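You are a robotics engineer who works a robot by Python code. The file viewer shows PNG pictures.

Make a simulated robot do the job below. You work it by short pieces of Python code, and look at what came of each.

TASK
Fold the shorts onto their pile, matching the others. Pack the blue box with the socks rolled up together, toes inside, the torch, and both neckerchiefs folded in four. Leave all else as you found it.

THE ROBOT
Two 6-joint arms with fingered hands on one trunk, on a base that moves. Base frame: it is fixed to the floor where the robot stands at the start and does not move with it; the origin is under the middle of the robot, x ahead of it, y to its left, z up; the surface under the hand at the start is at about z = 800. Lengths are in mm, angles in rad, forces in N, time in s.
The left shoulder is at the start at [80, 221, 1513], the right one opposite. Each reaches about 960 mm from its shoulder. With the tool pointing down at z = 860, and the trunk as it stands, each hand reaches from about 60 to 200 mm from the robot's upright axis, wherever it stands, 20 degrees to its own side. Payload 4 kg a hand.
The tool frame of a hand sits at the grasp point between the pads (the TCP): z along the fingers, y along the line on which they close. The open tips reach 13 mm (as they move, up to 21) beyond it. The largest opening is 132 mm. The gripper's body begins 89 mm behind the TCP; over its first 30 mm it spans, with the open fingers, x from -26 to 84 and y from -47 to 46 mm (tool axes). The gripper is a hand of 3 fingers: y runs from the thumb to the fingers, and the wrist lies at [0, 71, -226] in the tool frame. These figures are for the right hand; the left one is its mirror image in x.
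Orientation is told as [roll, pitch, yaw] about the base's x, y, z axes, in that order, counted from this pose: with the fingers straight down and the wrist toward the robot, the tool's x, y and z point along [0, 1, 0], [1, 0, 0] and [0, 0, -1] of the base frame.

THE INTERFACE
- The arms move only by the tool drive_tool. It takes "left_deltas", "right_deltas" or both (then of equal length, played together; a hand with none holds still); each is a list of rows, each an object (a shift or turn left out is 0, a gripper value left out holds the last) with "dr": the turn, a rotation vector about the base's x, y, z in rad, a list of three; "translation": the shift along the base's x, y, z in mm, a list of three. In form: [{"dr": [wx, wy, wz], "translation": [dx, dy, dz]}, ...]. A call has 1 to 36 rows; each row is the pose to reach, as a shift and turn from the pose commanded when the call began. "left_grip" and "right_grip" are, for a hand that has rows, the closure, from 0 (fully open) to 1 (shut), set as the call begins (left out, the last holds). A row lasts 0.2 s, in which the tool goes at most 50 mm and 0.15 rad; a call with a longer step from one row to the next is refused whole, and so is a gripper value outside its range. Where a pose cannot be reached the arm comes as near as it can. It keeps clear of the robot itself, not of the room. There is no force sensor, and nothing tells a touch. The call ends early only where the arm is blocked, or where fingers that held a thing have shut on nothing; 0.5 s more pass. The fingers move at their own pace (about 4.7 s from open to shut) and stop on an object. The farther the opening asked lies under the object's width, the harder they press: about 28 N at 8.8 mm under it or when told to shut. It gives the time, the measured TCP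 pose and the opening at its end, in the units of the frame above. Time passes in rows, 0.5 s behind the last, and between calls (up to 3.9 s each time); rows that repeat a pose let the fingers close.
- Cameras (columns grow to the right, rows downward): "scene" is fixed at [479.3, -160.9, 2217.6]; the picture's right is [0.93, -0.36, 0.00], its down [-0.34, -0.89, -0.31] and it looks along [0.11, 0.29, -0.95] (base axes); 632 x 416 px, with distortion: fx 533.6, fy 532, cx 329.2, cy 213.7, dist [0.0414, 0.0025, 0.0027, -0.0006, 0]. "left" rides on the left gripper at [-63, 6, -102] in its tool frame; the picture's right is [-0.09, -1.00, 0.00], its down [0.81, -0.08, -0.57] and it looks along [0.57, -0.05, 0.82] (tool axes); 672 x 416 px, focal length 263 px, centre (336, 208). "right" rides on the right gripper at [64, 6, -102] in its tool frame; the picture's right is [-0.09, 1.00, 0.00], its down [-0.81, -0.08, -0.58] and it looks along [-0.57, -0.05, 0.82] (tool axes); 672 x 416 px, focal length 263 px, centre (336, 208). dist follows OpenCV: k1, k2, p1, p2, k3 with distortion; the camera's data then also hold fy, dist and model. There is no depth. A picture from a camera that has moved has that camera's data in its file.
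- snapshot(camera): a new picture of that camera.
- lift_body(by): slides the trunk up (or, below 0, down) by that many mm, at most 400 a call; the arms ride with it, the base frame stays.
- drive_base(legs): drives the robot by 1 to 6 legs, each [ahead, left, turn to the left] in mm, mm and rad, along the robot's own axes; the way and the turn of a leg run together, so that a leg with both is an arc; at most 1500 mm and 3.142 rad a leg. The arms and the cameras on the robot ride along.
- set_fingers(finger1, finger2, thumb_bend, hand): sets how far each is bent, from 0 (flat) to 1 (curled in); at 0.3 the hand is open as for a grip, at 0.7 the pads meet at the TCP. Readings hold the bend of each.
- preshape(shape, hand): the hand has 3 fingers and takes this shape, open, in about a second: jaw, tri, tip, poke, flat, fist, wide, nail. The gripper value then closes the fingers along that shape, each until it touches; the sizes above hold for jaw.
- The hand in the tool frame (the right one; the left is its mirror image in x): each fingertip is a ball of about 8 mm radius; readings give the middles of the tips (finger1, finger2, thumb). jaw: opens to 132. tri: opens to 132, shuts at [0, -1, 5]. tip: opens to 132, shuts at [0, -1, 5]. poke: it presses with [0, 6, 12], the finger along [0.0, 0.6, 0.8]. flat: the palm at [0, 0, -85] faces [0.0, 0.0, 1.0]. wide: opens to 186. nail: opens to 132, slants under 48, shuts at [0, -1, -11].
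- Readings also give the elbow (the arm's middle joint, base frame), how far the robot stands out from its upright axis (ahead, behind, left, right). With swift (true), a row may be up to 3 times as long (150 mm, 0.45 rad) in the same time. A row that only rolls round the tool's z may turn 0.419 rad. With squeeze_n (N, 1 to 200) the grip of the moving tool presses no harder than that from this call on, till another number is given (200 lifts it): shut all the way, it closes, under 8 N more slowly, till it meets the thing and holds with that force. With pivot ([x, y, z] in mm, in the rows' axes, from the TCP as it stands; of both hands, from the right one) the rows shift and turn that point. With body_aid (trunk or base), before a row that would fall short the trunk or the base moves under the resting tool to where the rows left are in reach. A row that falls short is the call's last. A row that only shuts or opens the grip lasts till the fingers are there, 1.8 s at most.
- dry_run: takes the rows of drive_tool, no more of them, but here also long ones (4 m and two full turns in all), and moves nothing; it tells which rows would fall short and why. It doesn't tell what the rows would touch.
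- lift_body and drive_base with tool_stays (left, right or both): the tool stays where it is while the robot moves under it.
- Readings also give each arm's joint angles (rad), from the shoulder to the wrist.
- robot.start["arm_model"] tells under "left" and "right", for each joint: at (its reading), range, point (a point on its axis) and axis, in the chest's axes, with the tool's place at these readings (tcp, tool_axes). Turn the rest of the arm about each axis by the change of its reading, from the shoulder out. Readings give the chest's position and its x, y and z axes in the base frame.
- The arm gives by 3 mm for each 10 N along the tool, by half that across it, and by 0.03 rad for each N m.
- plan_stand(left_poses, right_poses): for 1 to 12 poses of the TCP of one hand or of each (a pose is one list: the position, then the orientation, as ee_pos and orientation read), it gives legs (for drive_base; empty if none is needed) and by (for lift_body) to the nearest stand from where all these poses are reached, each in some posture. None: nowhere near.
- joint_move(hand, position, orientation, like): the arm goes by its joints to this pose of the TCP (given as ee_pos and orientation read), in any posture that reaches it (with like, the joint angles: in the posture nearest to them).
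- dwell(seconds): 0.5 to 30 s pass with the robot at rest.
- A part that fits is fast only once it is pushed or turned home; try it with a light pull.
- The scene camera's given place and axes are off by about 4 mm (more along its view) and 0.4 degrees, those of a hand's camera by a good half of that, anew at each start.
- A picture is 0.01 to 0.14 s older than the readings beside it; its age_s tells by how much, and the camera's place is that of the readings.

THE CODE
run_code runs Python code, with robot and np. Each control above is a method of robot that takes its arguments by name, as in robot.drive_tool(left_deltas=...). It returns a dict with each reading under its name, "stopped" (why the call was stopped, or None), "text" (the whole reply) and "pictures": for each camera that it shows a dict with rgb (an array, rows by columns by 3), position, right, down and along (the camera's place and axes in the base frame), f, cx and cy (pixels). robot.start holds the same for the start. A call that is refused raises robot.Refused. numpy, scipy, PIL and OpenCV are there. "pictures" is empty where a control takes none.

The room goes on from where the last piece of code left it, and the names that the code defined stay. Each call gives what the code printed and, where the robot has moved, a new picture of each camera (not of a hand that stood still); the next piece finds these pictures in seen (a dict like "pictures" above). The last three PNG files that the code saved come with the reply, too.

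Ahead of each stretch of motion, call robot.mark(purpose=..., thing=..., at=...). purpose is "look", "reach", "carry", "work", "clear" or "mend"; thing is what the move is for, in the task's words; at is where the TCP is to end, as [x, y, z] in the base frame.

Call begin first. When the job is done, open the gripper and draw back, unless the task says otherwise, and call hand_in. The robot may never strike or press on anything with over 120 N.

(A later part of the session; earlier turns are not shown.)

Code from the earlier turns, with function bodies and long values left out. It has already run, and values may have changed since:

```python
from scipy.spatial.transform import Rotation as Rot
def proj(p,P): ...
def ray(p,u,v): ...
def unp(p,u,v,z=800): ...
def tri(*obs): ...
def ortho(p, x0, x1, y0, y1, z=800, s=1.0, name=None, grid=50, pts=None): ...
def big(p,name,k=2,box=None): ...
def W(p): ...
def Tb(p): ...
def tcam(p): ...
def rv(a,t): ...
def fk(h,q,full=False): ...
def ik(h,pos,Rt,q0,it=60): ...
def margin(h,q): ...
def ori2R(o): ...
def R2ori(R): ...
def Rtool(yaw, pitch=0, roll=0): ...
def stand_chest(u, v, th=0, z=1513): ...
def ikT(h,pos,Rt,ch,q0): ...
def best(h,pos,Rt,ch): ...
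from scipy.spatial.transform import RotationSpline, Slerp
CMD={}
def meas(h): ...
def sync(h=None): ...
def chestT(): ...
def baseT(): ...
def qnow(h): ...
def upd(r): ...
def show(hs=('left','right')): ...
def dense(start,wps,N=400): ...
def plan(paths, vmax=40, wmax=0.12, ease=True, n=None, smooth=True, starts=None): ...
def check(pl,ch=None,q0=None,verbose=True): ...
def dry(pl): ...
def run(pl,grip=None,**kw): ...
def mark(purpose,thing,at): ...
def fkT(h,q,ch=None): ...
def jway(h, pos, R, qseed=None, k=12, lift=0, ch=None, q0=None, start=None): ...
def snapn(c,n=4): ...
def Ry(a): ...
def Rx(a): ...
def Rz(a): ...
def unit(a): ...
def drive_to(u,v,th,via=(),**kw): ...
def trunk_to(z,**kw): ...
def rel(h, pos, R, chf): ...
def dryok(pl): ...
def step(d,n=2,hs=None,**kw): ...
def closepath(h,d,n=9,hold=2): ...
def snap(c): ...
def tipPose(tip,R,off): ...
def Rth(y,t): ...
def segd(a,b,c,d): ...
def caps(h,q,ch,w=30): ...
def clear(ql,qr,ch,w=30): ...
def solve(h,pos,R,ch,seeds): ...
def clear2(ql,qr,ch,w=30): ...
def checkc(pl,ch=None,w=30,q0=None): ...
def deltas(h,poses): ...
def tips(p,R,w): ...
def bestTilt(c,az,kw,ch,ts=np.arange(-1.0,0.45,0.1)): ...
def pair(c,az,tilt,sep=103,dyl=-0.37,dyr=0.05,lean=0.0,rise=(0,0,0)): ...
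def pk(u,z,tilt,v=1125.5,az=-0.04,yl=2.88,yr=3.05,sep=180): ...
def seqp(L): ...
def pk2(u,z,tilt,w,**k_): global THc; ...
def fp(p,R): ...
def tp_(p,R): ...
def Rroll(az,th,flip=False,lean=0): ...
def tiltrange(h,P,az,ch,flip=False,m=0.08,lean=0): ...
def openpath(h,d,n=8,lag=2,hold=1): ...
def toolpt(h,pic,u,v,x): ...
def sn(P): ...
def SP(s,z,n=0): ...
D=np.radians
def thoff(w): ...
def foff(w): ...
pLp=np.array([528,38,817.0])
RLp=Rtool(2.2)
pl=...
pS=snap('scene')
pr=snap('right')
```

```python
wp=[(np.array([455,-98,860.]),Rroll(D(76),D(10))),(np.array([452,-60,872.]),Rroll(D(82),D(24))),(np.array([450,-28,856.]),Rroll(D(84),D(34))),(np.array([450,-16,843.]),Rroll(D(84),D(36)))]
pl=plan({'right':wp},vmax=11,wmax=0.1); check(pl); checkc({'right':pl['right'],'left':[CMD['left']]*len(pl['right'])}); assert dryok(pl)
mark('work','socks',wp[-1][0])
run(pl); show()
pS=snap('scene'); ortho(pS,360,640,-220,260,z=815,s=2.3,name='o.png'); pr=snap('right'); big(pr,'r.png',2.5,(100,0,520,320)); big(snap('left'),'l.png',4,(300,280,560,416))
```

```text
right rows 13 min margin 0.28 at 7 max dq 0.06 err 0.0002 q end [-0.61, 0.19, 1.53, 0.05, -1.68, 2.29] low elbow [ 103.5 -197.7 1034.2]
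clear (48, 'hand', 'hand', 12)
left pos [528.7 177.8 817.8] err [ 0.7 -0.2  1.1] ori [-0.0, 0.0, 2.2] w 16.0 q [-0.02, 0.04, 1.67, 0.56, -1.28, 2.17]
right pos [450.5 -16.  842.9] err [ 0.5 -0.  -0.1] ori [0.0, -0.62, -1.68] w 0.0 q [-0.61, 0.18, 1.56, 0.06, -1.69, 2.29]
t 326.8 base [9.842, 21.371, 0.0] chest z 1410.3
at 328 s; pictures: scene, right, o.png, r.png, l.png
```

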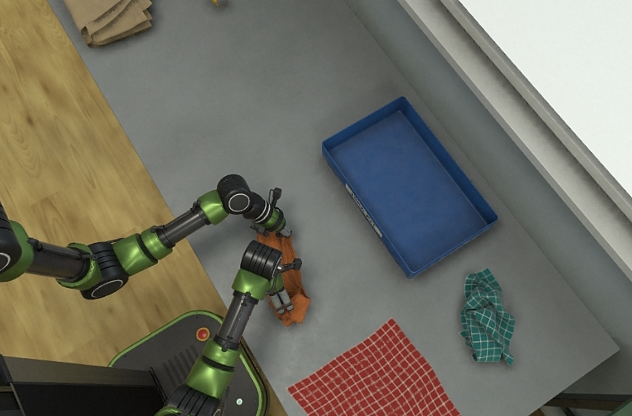

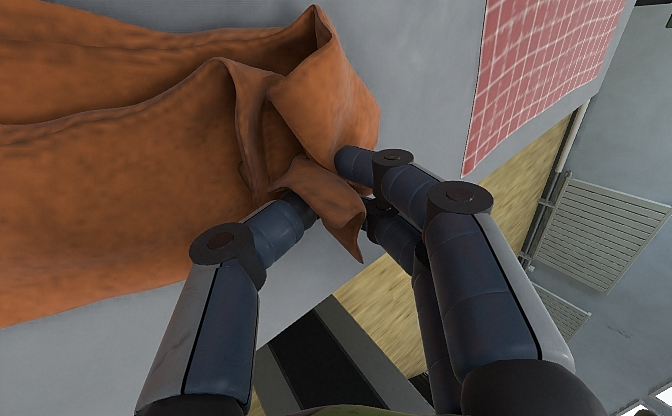

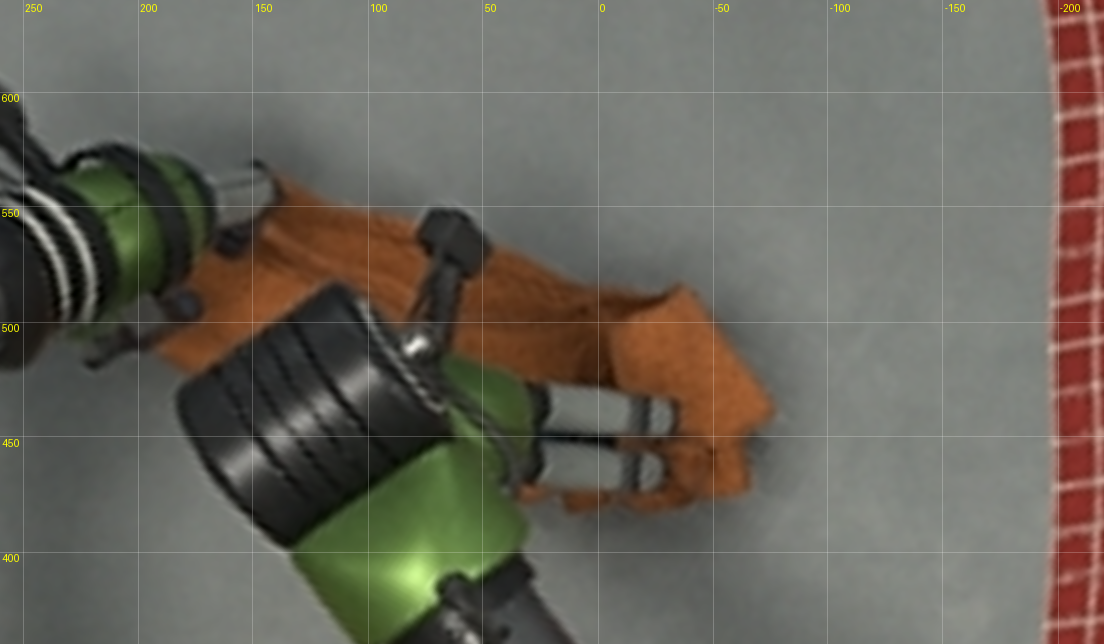

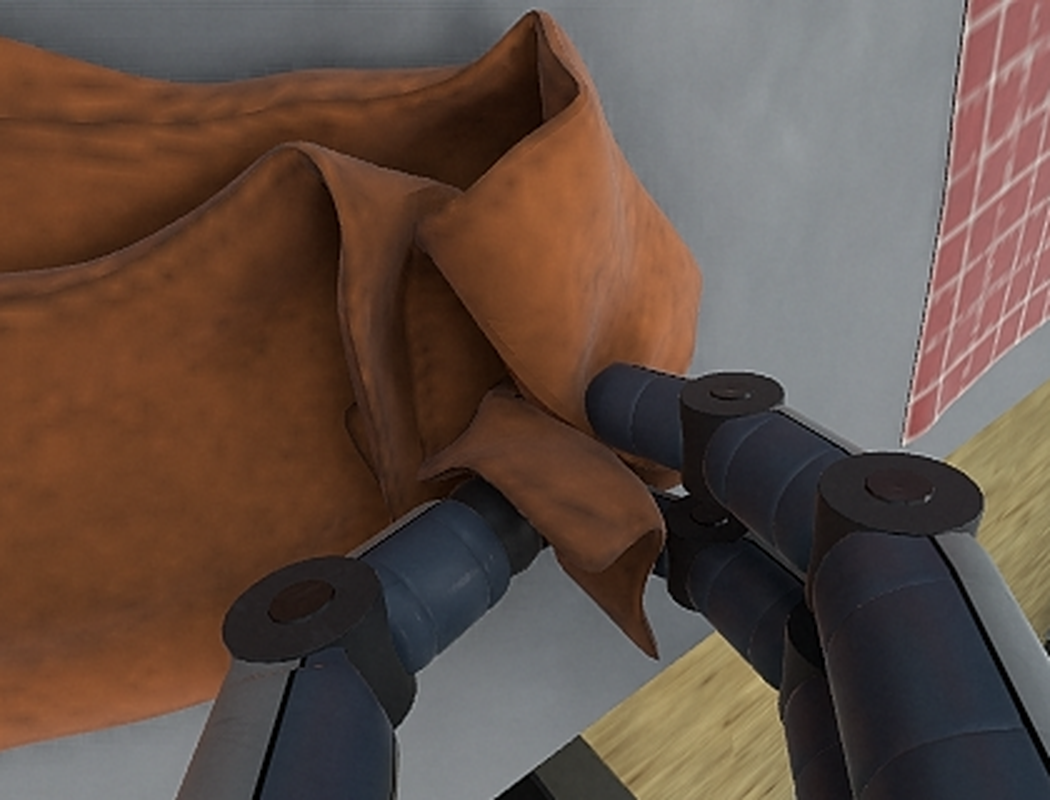

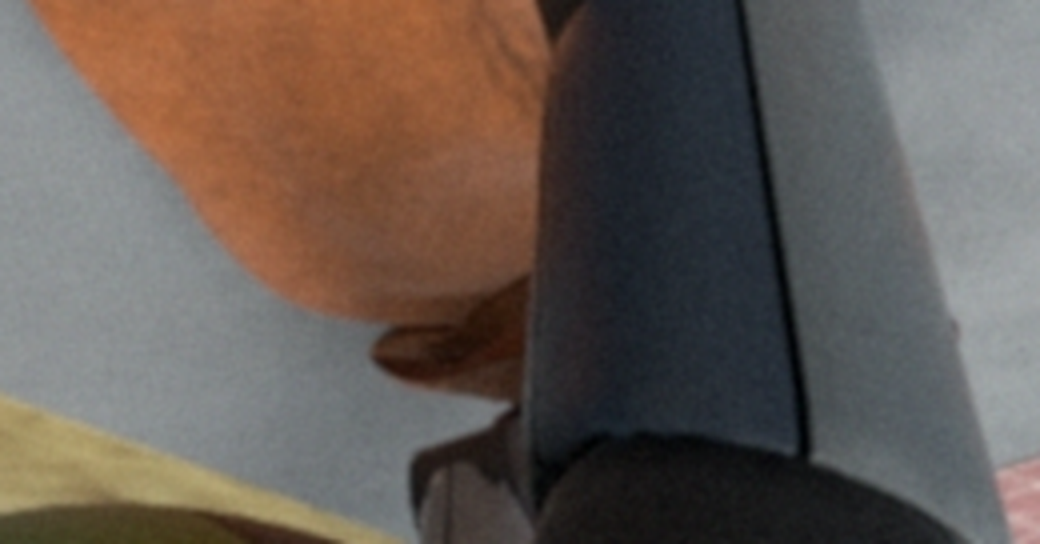

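```python
pL,RL=CMD['left']
mark('mend','socks',[457,-52,828])
# right hand first swings back a little, left steps 32 mm toward the heel
plL=plan({'left':[(pL+[0,-3,16],RL),(np.array([521,148,834.]),RL),(np.array([520,143,816.5]),RL)]},n=8)['left']
plR=plan({'right':[(np.array([451,-32,860.]),Rroll(D(84),D(26))),(np.array([453,-62,872.]),Rroll(D(82),D(12)))]},n=8)['right']
st={'left':plL[-1],'right':plR[-1]}
pl2=plan({'left':[(np.array([520,185,816.5]),RL),(np.array([520,218,816.5]),RL)],'right':[(np.array([456,-52,858.]),Rroll(D(78),D(-2))),(np.array([458,-48,828.]),Rroll(D(76),D(-12)))]},vmax=11,starts=st)
pl={'left':plL+pl2['left'],'right':plR+pl2['right']}; check(pl); checkc(pl); assert dryok(pl)
run(pl); show()
pS=snap('scene'); ortho(pS,360,640,-200,300,z=808,s=2.2,name='o.png'); pr=snap('right'); big(pr,'r.png',2.5,(60,40,480,360)); big(snap('left'),'l.png',1.5)
```

```text
left rows 17 min margin 0.67 at 16 max dq 0.03 err 0.0001 q end [0.09, 0.03, 1.67, 0.6, -1.33, 2.08] low elbow [ 134.3  242.5 1036.7]
right rows 17 min margin 0.32 at 1 max dq 0.06 err 0.0000 q end [-0.12, -0.1, 1.78, 0.86, -1.36, 1.88] low elbow [  87.9 -199.1 1033.8]
clear (52, 'hand', 'hand', 0)
left pos [520.5 216.5 817.8] err [ 0.5 -1.5  1.3] ori [-0.0, 0.0, 2.2] w 17.0 q [0.09, 0.02, 1.69, 0.6, -1.34, 2.08]
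right pos [458.1 -48.3 827.1] err [ 0.1 -0.3 -0.9] ori [0.0, 0.21, -1.82] w 0.0 q [-0.12, -0.11, 1.79, 0.86, -1.36, 1.88]
t 331.7 base [9.842, 21.371, 0.0] chest z 1410.3
at 332 s; pictures: scene, right, left, o.png, r.png, l.png
```

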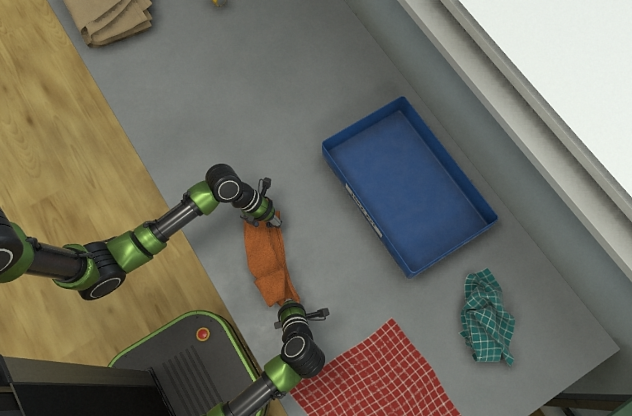

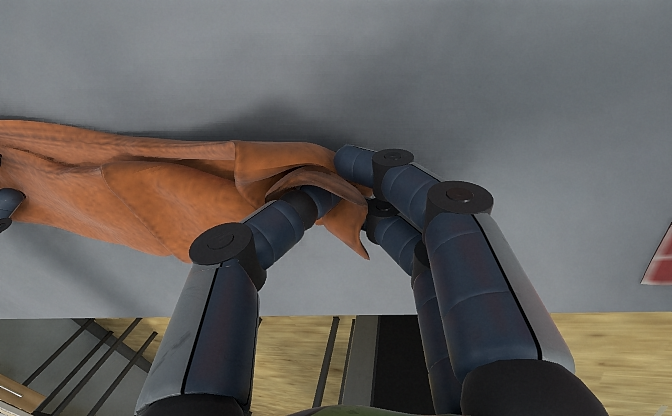

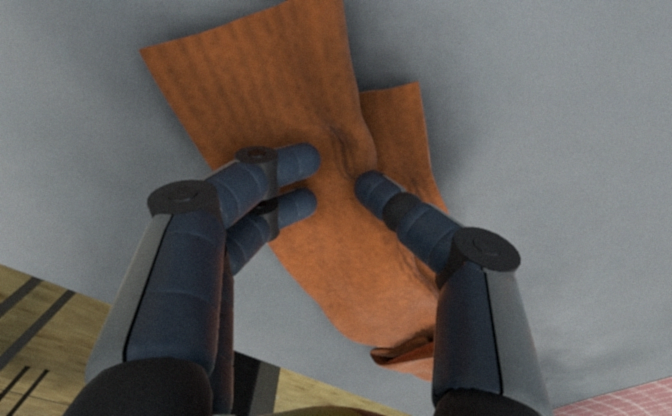

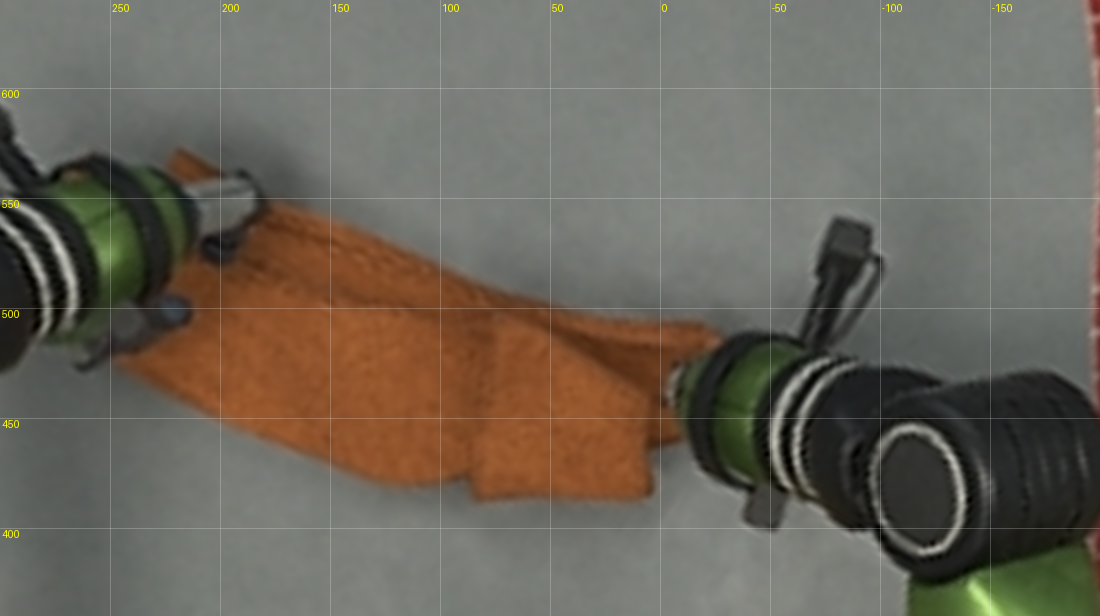

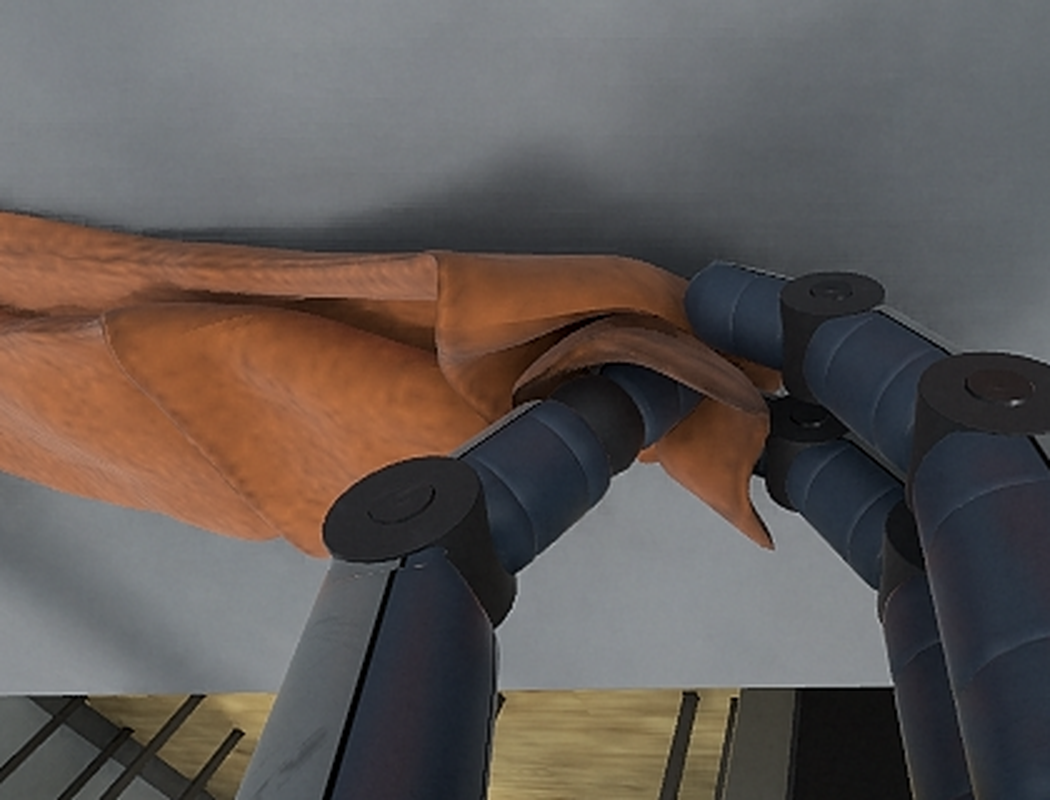

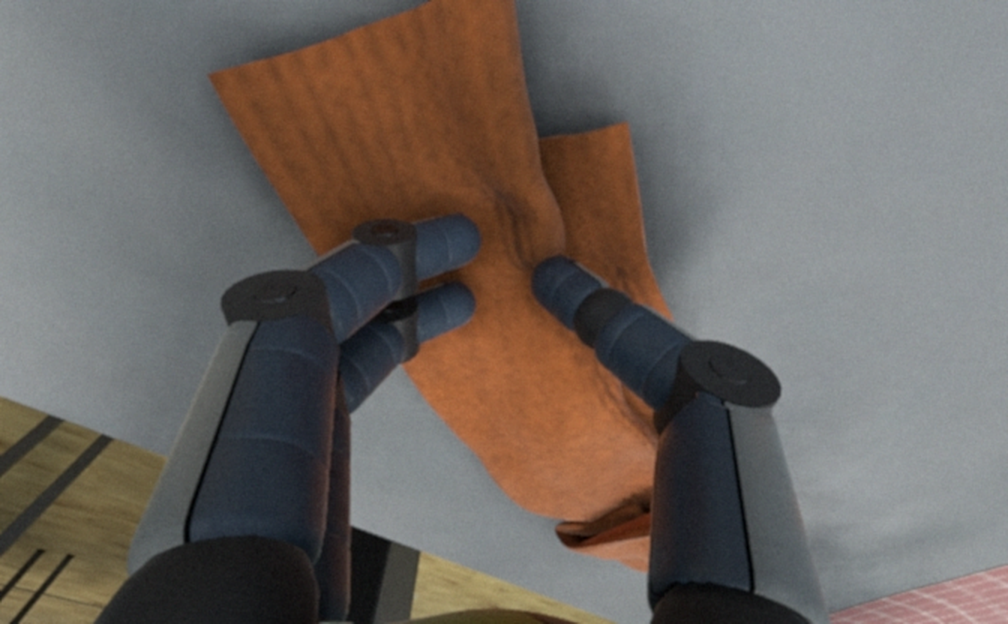

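```python
p1,R1=CMD['right']; th=tips(p1,R1,0)[2]; print(th)
mark('clear','socks',p1+[0,-30,10])
R2=Rroll(D(78),D(3)); rows=[]
sl=Slerp([0,1],Rot.from_matrix([R1,R2]))
for i in range(12):
    w=np.clip((i-3)*5.6,0,46); Ri=sl(min(1,i/8)).as_matrix(); rows.append(tipPose(th,Ri,thoff(w)))
run({'right':rows},grip={'right':0.65}); show()
pr=snap('right'); big(pr,'r.png',2.5,(60,40,480,360))
```

```text
[460.3 -38.9 825.6]
left pos [520.6 217.3 817.8] err [ 0.6 -0.7  1.3] ori [-0.0, 0.0, 2.2] w 17.4 q [0.09, 0.02, 1.69, 0.6, -1.34, 2.08]
right pos [453.9 -69.5 830.8] err [ 0.1 -0.4 -0.7] ori [-0.0, -0.05, -1.78] w 46.5 q [-0.2, -0.06, 1.82, 0.59, -1.48, 2.01]
t 335.3 base [9.842, 21.371, 0.0] chest z 1410.3
at 335 s; pictures: scene, right, r.png
```

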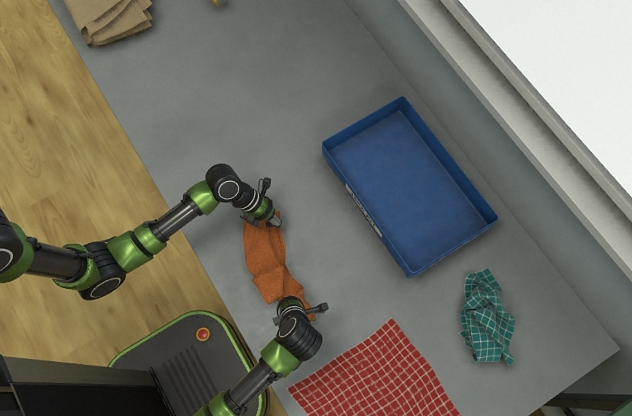

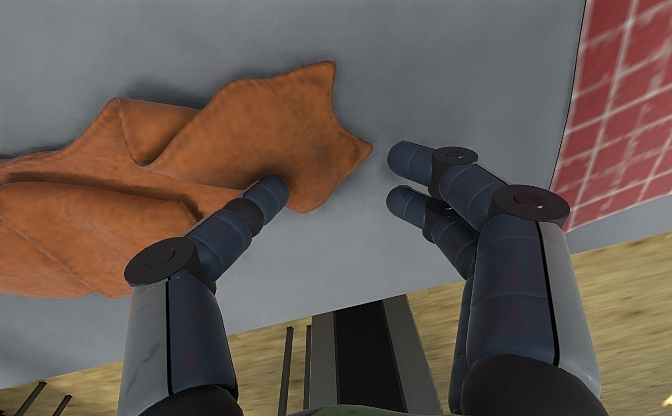

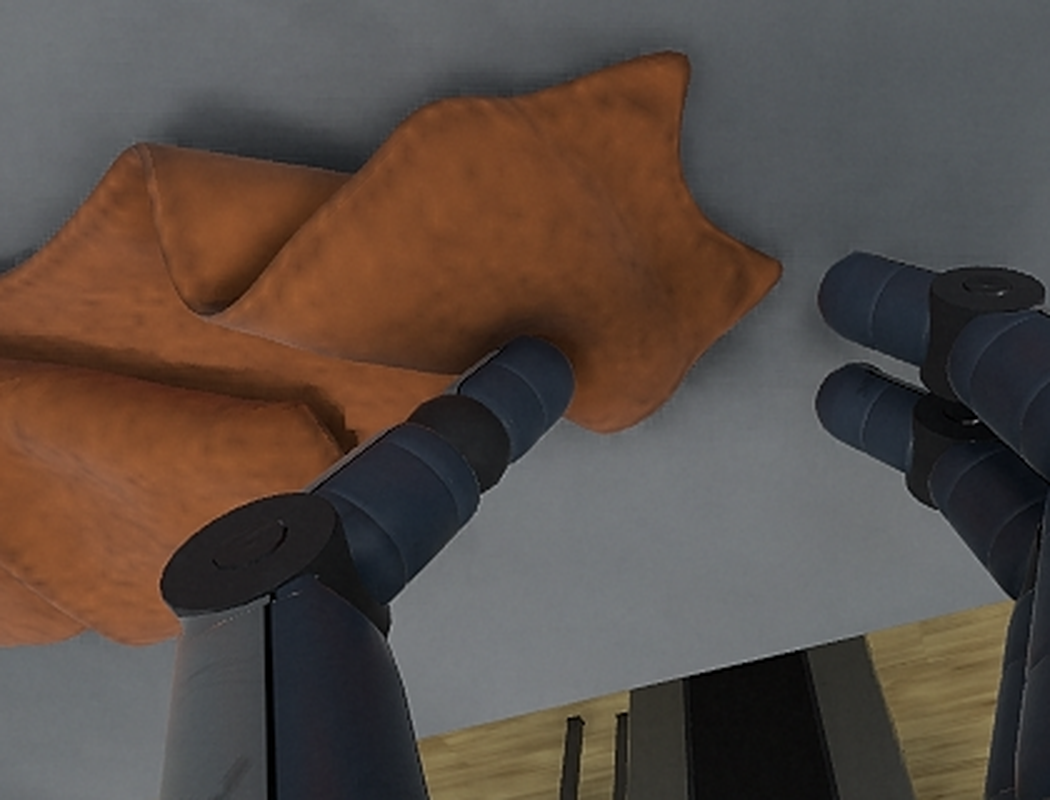

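```python
pS=snap('scene'); pl_=snap('left')
ortho(pr,380,580,-130,130,z=808,s=4,name='o.png',grid=25); ortho(pS,380,580,-130,130,z=808,s=4,name='o2.png',grid=25)
```

```text
at 335 s; pictures: o.png, o2.png
```

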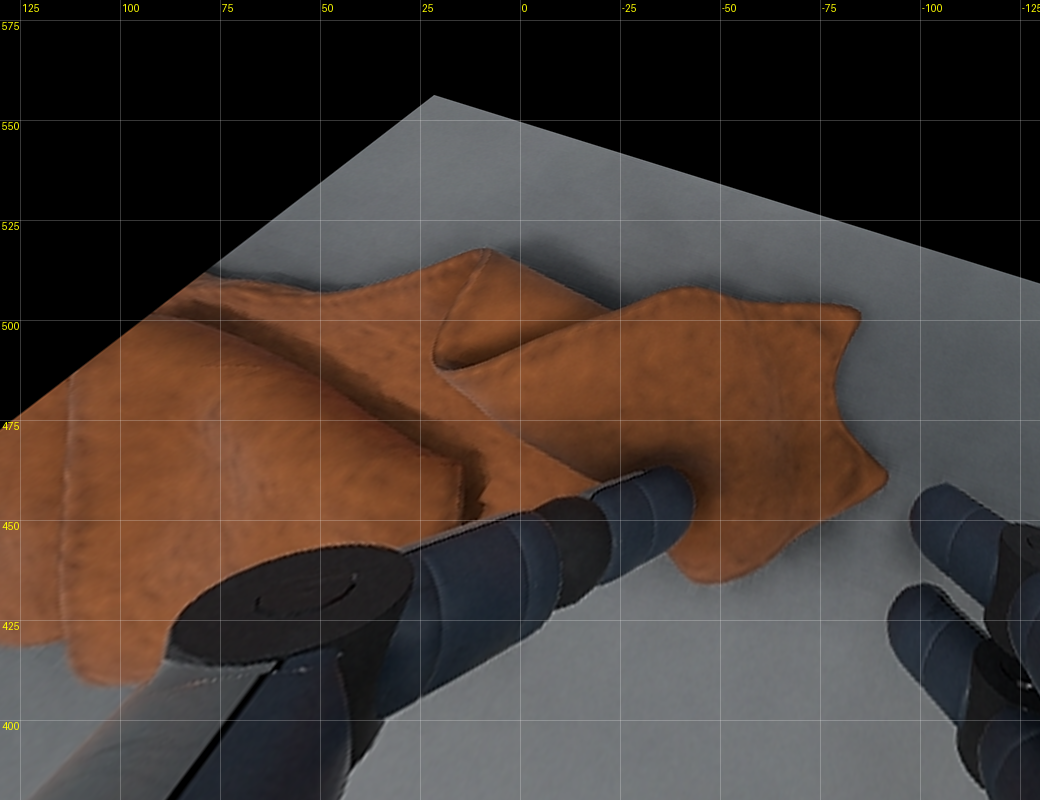

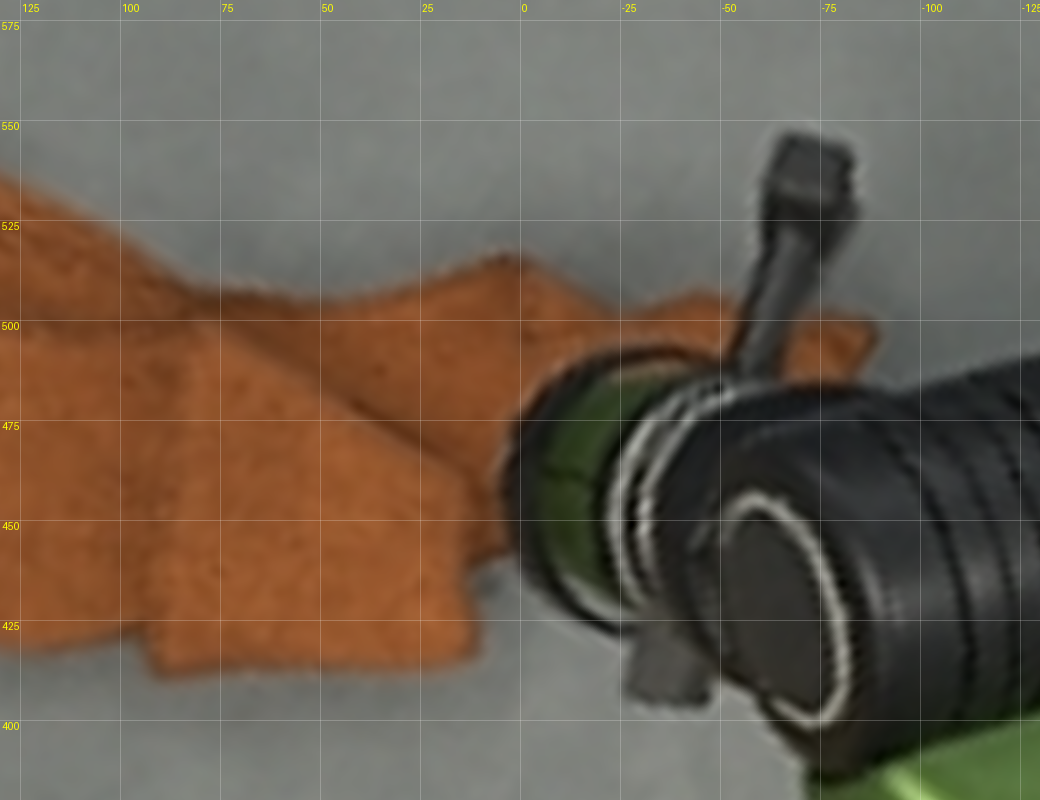

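```python
w=46.5; Rs=Rroll(D(84),D(7)); o=thoff(w)
def TP(x,y,z,R=Rs): return tipPose([x,y,z],R,o)
mark('mend','socks',TP(472,-112,811)[0])
plA=plan({'right':[TP(470,-40,834),TP(489,-50,830),TP(490,-52,811)]},vmax=10)['right']
plB=plan({'right':[TP(484,-78,809.8),TP(474,-104,809.8)]},vmax=9,starts={'right':plA[-1]})['right']
pl={'right':plA+plB}; check(pl); assert dryok(pl)
run(pl); show()
pr=snap('right'); ortho(pr,380,580,-170,100,z=806,s=4,name='o.png',grid=25)
for az,t,ln in((180,35,0),(180,25,0),(170,30,0),(170,30,-10),(160,25,-10),(180,45,0)):
    print(az,t,ln,[round(best('right',np.array(P,float),Rroll(D(az),D(t),lean=D(ln)),chestT())[0],2) for P in([420,48,822],[420,48,865],[440,40,885])])
```

```text
right rows 16 min margin 0.40 at 15 max dq 0.04 err 0.0001 q end [-0.06, -0.0, 1.72, 0.57, -1.61, 1.79] low elbow [ 109.8 -194.6 1034.6]
left pos [520.4 217.5 817.9] err [ 0.4 -0.5  1.4] ori [-0.0, 0.0, 2.2] w 16.6 q [0.09, 0.02, 1.69, 0.6, -1.34, 2.08]
right pos [ 472.1 -134.4  819.7] err [1.4 0.6 1.7] ori [0.0, -0.11, -1.67] w 46.1 q [-0.06, -0.01, 1.74, 0.58, -1.62, 1.79]
t 339.0 base [9.842, 21.371, 0.0] chest z 1410.3
180 35 0 [0.22, 0.1, 0.04]
180 25 0 [0.07, -0.05, -0.11]
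170 30 0 [0.17, 0.05, -0.01]
170 30 -10 [0.26, 0.14, 0.07]
160 25 -10 [0.25, 0.13, 0.06]
180 45 0 [0.39, 0.27, 0.21]
at 339 s; pictures: scene, right, o.png
```

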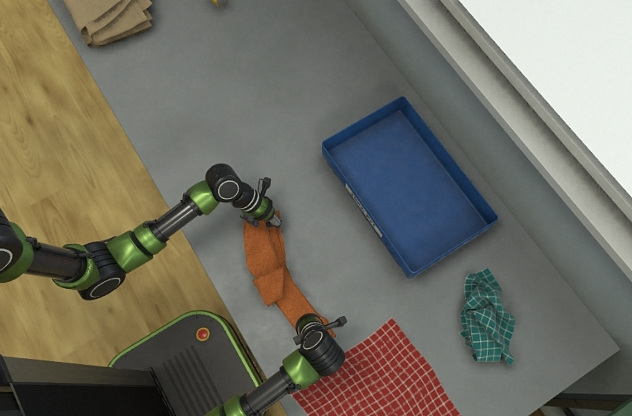

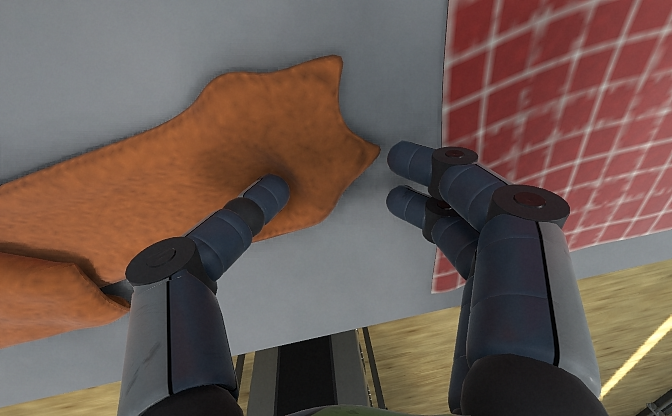

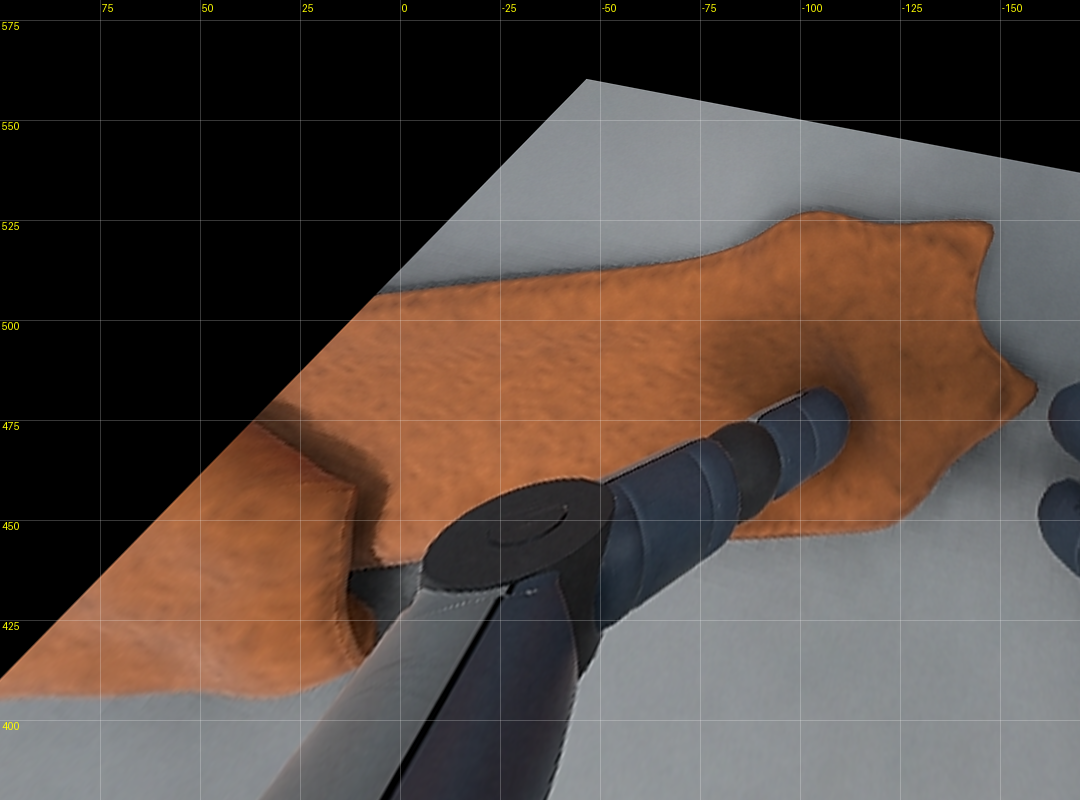

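```python
Ra=Rroll(D(172),D(32),lean=D(-6)); w0=38
pa,_=tipPose([397,53,810.0],Ra,thoff(w0)); print(pa,tips(pa,Ra,w0))
p1,R1=CMD['right']
wp=[(p1+[0,2,18],R1),(np.array([452,-70,868.]),Rroll(D(115),D(18),lean=D(-4))),(pa+[-6,-12,42],Rroll(D(162),D(32),lean=D(-6))),(pa+[-6,0,16],Ra),(pa,Ra)]
pl=plan({'right':wp},vmax=25,wmax=0.13); check(pl); checkc({'right':pl['right'],'left':[CMD['left']]*len(pl['right'])}); assert dryok(pl)
mark('mend','socks',pa)
run(pl,grip={'right':1-w0/132}); show()
pr=snap('right'); big(pr,'r.png',1.5); big(snap('left'),'l.png',1.5)
```

```text
[418.   49.6 828.3] [[444.1  58.5 838.9]
 [442.1  34.7 836.8]
 [397.   53.  810. ]]
right rows 16 min margin 0.14 at 12 max dq 0.12 err 0.0000 q end [-0.71, -0.06, 1.81, 0.17, -1.78, 0.82] low elbow [  94.3 -191.5 1034. ]
clear (109, 'fore', 'cam', 12)
left pos [520.5 217.5 818. ] err [ 0.5 -0.5  1.5] ori [-0.0, 0.0, 2.2] w 15.3 q [0.09, 0.02, 1.69, 0.6, -1.34, 2.08]
right pos [418.3  49.2 828.3] err [ 0.4 -0.4 -0. ] ori [0.1, -0.56, -0.14] w 37.7 q [-0.72, -0.07, 1.82, 0.16, -1.78, 0.83]
t 342.6 base [9.842, 21.371, 0.0] chest z 1410.3
at 343 s; pictures: scene, right, r.png, l.png
```

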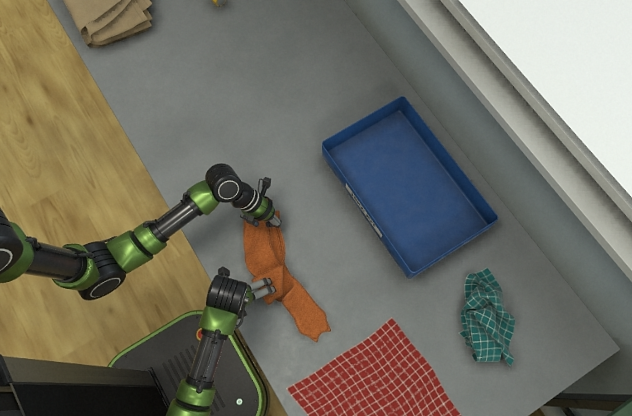

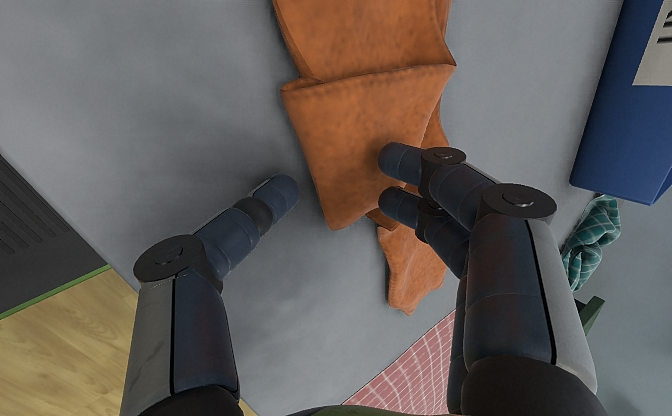

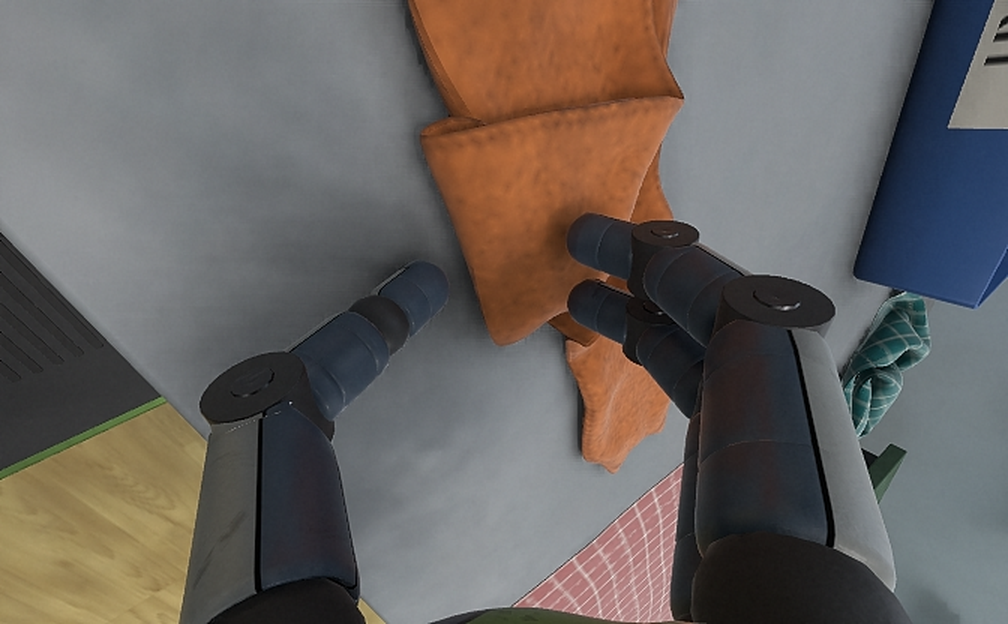

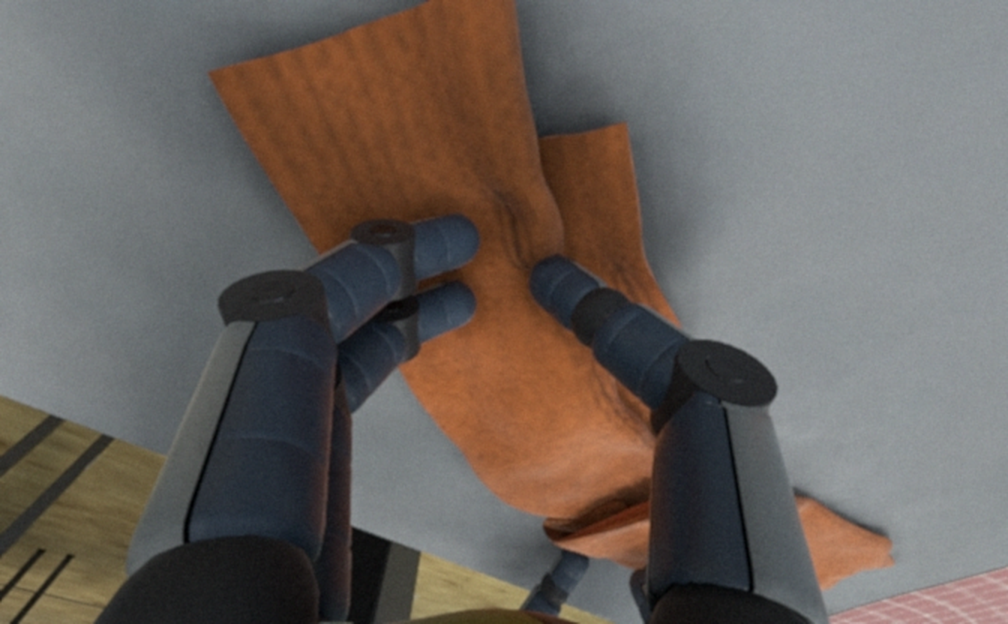

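```python
pe,_=tipPose([422,51,813.5],Ra,thoff(0)); print(pe)
run({'right':closepath('right',pe-CMD['right'][0],n=7,hold=2)},grip={'right':1}); show()
pr=snap('right'); big(pr,'r.png',1.5)
ortho(snap('left'),460,620,140,320,z=803,s=4,name='o.png',grid=25,pts=tips(*meas('left'),16))
```

```text
[427.   49.8 821.7]
left pos [520.5 217.4 818. ] err [ 0.5 -0.6  1.5] ori [-0.0, 0.0, 2.2] w 15.1 q [0.09, 0.02, 1.69, 0.6, -1.34, 2.08]
right pos [426.8  49.2 821. ] err [-0.2 -0.7 -0.7] ori [0.1, -0.56, -0.14] w 0.0 q [-0.71, -0.05, 1.78, 0.16, -1.76, 0.81]
t 346.0 base [9.842, 21.371, 0.0] chest z 1410.3
at 346 s; pictures: scene, right, r.png, o.png
```

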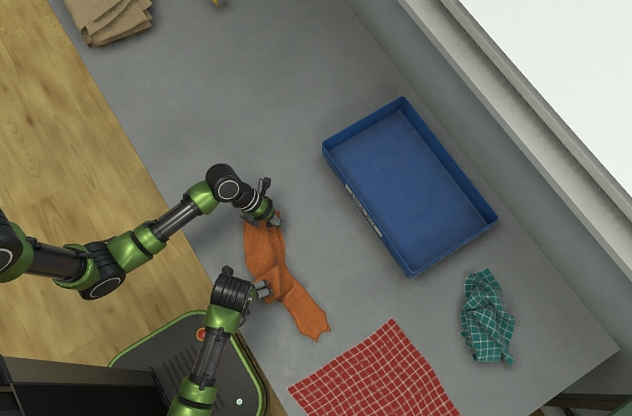

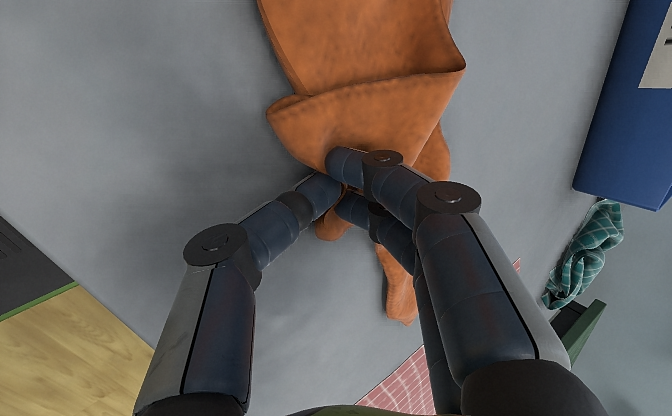

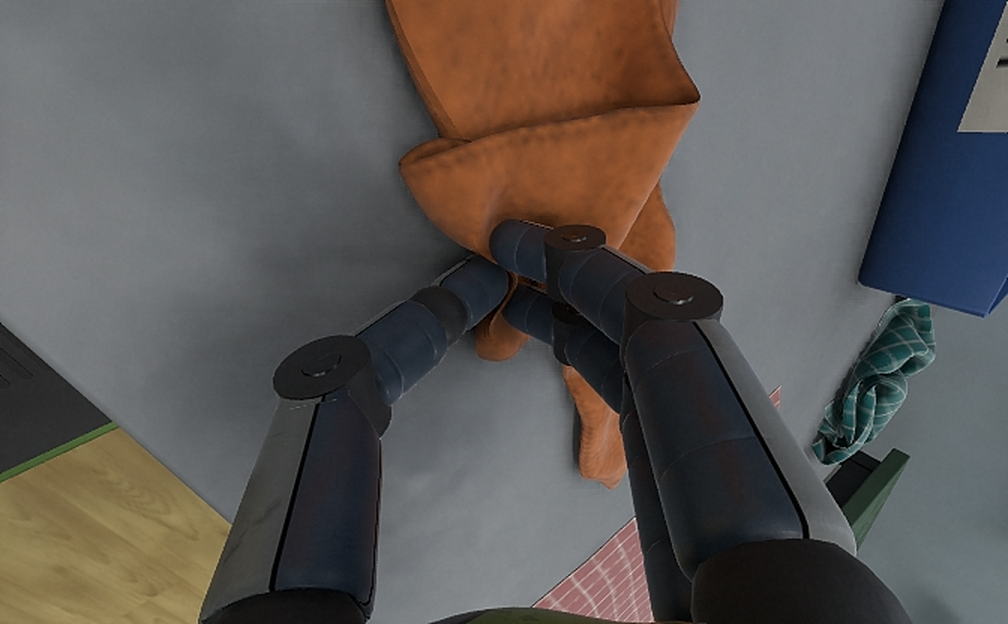

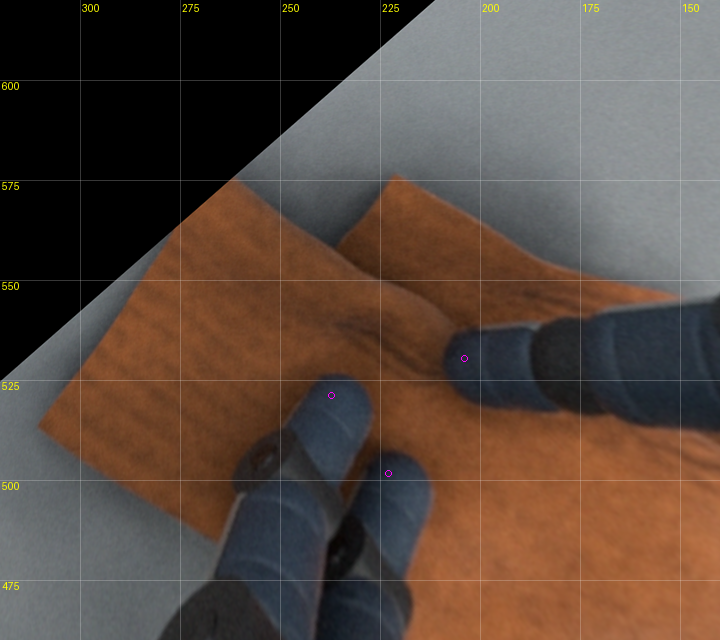

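```python
wp=[(np.array([438,44,858.]),Rroll(D(165),D(33),lean=D(-6))),(np.array([466,18,880.]),Rroll(D(130),D(22),lean=D(-5))),(np.array([480,-18,866.]),Rroll(D(100),D(2),lean=D(-2))),(np.array([482,-44,838.]),Rroll(D(95),D(-15)))]
pl=plan({'right':wp},vmax=14,wmax=0.12); check(pl); checkc({'right':pl['right'],'left':[CMD['left']]*len(pl['right'])}); assert dryok(pl)
mark('mend','socks',wp[-1][0])
run(pl); show()
pS=snap('scene'); ortho(pS,360,640,-200,320,z=808,s=2.1,name='o.png'); pr=snap('right'); big(pr,'r.png',1.5); big(snap('left'),'l.png',1.5)
```

```text
right rows 18 min margin 0.14 at 6 max dq 0.11 err 0.0000 q end [-0.08, 0.07, 1.6, 0.96, -1.64, 1.65] low elbow [ 102.4 -185.2 1034.5]
clear (74, 'hand', 'cam', 6)
left pos [520.5 216.9 817.8] err [ 0.5 -1.1  1.3] ori [-0.0, 0.0, 2.2] w 16.2 q [0.09, 0.02, 1.69, 0.6, -1.34, 2.08]
right pos [482.3 -44.2 837.4] err [ 0.3 -0.2 -0.6] ori [0.0, 0.26, -1.48] w 0.0 q [-0.07, 0.06, 1.62, 0.97, -1.65, 1.65]
t 350.4 base [9.842, 21.371, 0.0] chest z 1410.3
at 351 s; pictures: scene, right, left, o.png, r.png, l.png
```

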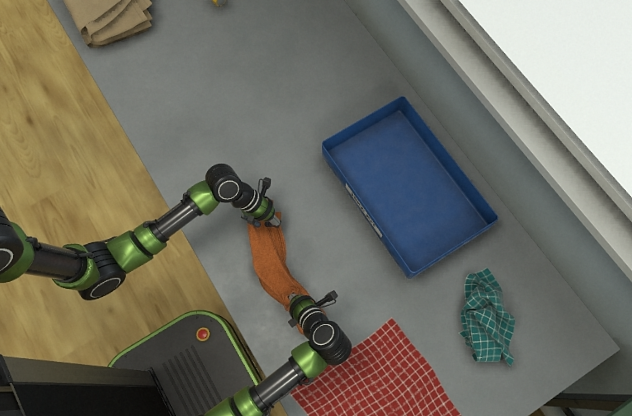

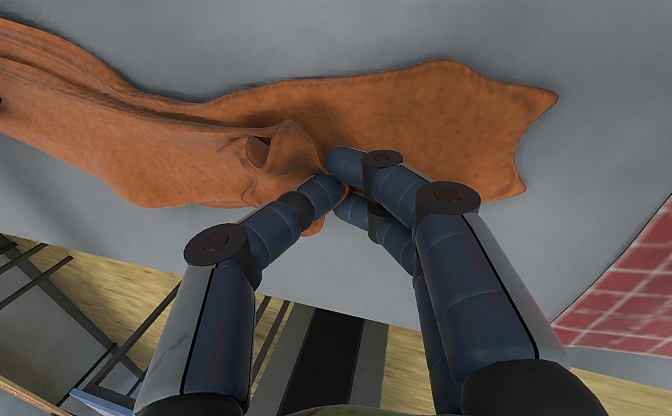

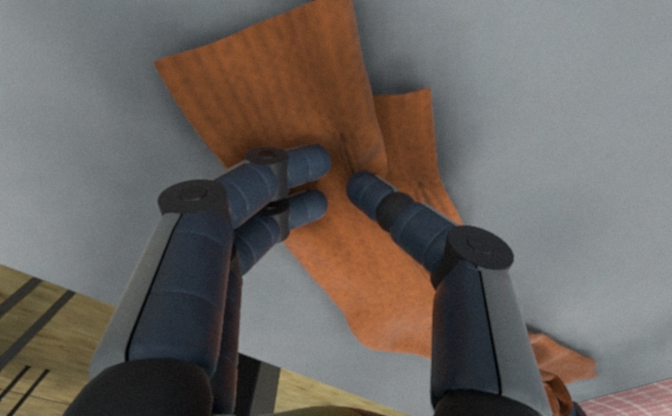

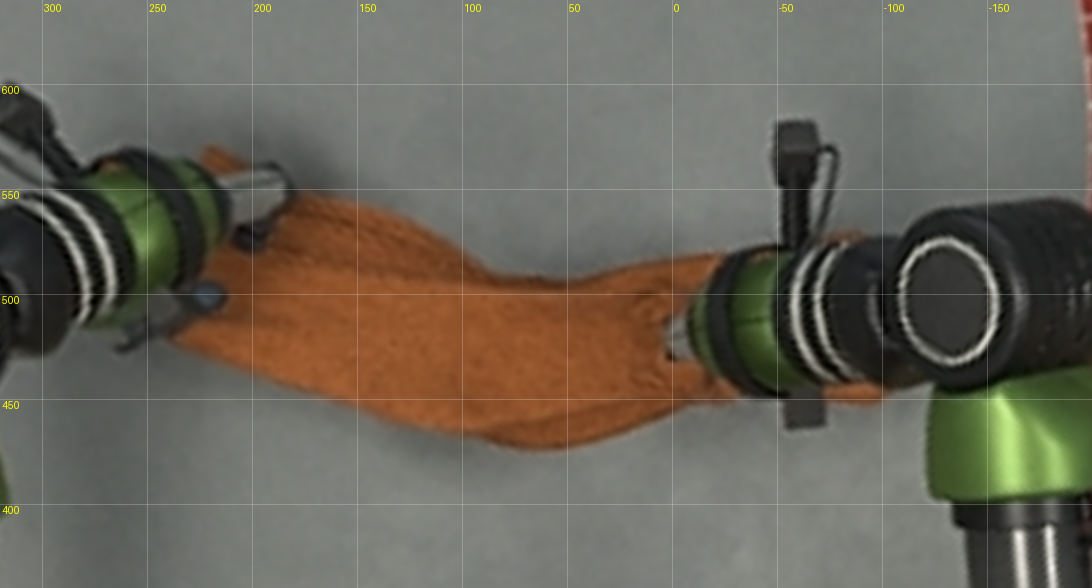

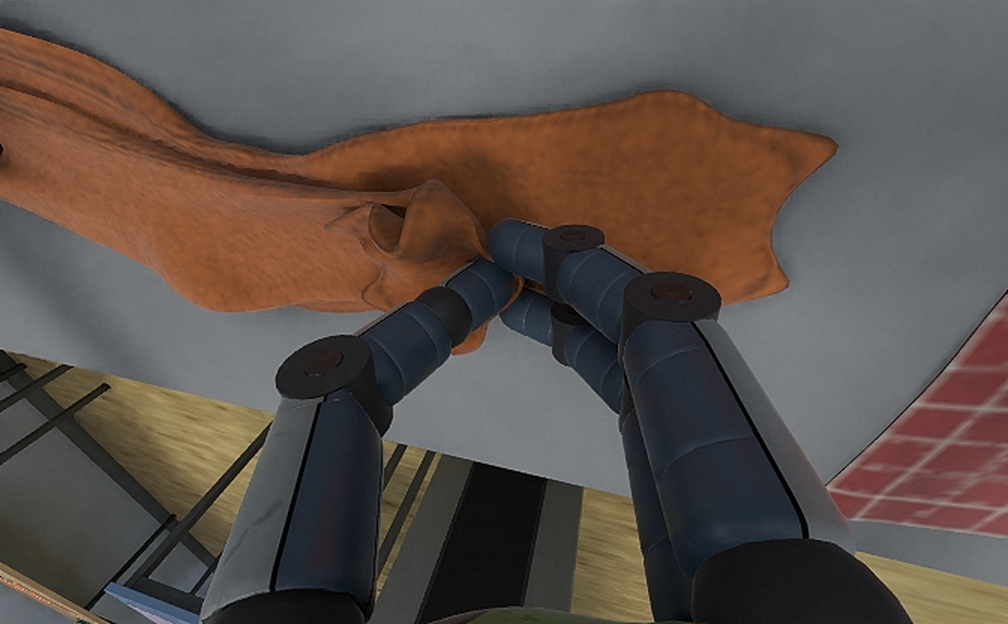

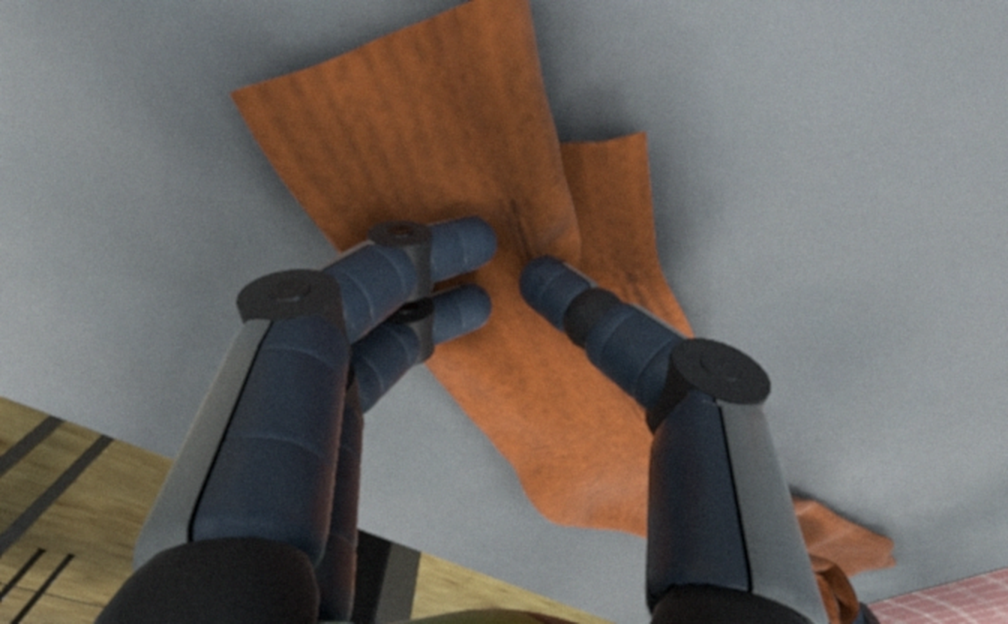

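```python
pL,RL=CMD['left']; RL2=Rroll(2.2-np.pi,D(22))
pR,RR=CMD['right']
mark('mend','socks',[495,-130,826])
plL=plan({'left':[(pL+[0,0,14],RL),tipPose([557,214,826],RL2,thoff(16)),tipPose([559,213,809.8],RL2,thoff(16))]},vmax=9,wmax=0.1)['left']
n=len(plL); plR0=[(pR+np.array([0,6,0.])*min(1,(i+1)/3),RR) for i in range(n)]
plR=plan({'right':[(np.array([488,-85,836.]),Rroll(D(96),D(-18))),(np.array([496,-130,826.]),Rroll(D(98),D(-22)))]},vmax=11,starts={'right':plR0[-1]})['right']
pl={'left':plL+[plL[-1]]*len(plR),'right':plR0+plR}; check(pl); checkc(pl); assert dryok(pl)
run(pl); show()
pS=snap('scene'); ortho(pS,360,640,-200,320,z=808,s=2.1,name='o.png'); pr=snap('right'); big(pr,'r.png',1.5); big(snap('left'),'l.png',1.5)
```

```text
left rows 21 min margin 0.49 at 6 max dq 0.09 err 0.0001 q end [-0.07, 0.26, 1.42, 0.24, -1.47, 2.27] low elbow [ 135.6  246.2 1037. ]
right rows 21 min margin 0.15 at 20 max dq 0.03 err 0.0002 q end [0.18, 0.16, 1.41, 1.06, -1.85, 1.42] low elbow [ 149.9 -194.7 1039.4]
clear (157, 'hand', 'th1', 9)
left pos [551.6 220.6 823.3] err [ 0.8 -3.6  3.3] ori [0.0, -0.38, 2.2] w 17.6 q [-0.07, 0.25, 1.45, 0.25, -1.48, 2.28]
right pos [ 495.5 -128.9  825.2] err [-0.5  1.1 -0.8] ori [0.0, 0.39, -1.43] w 0.0 q [0.18, 0.14, 1.43, 1.06, -1.85, 1.42]
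t 355.8 base [9.842, 21.371, 0.0] chest z 1410.3
at 356 s; pictures: scene, right, left, o.png, r.png, l.png
```

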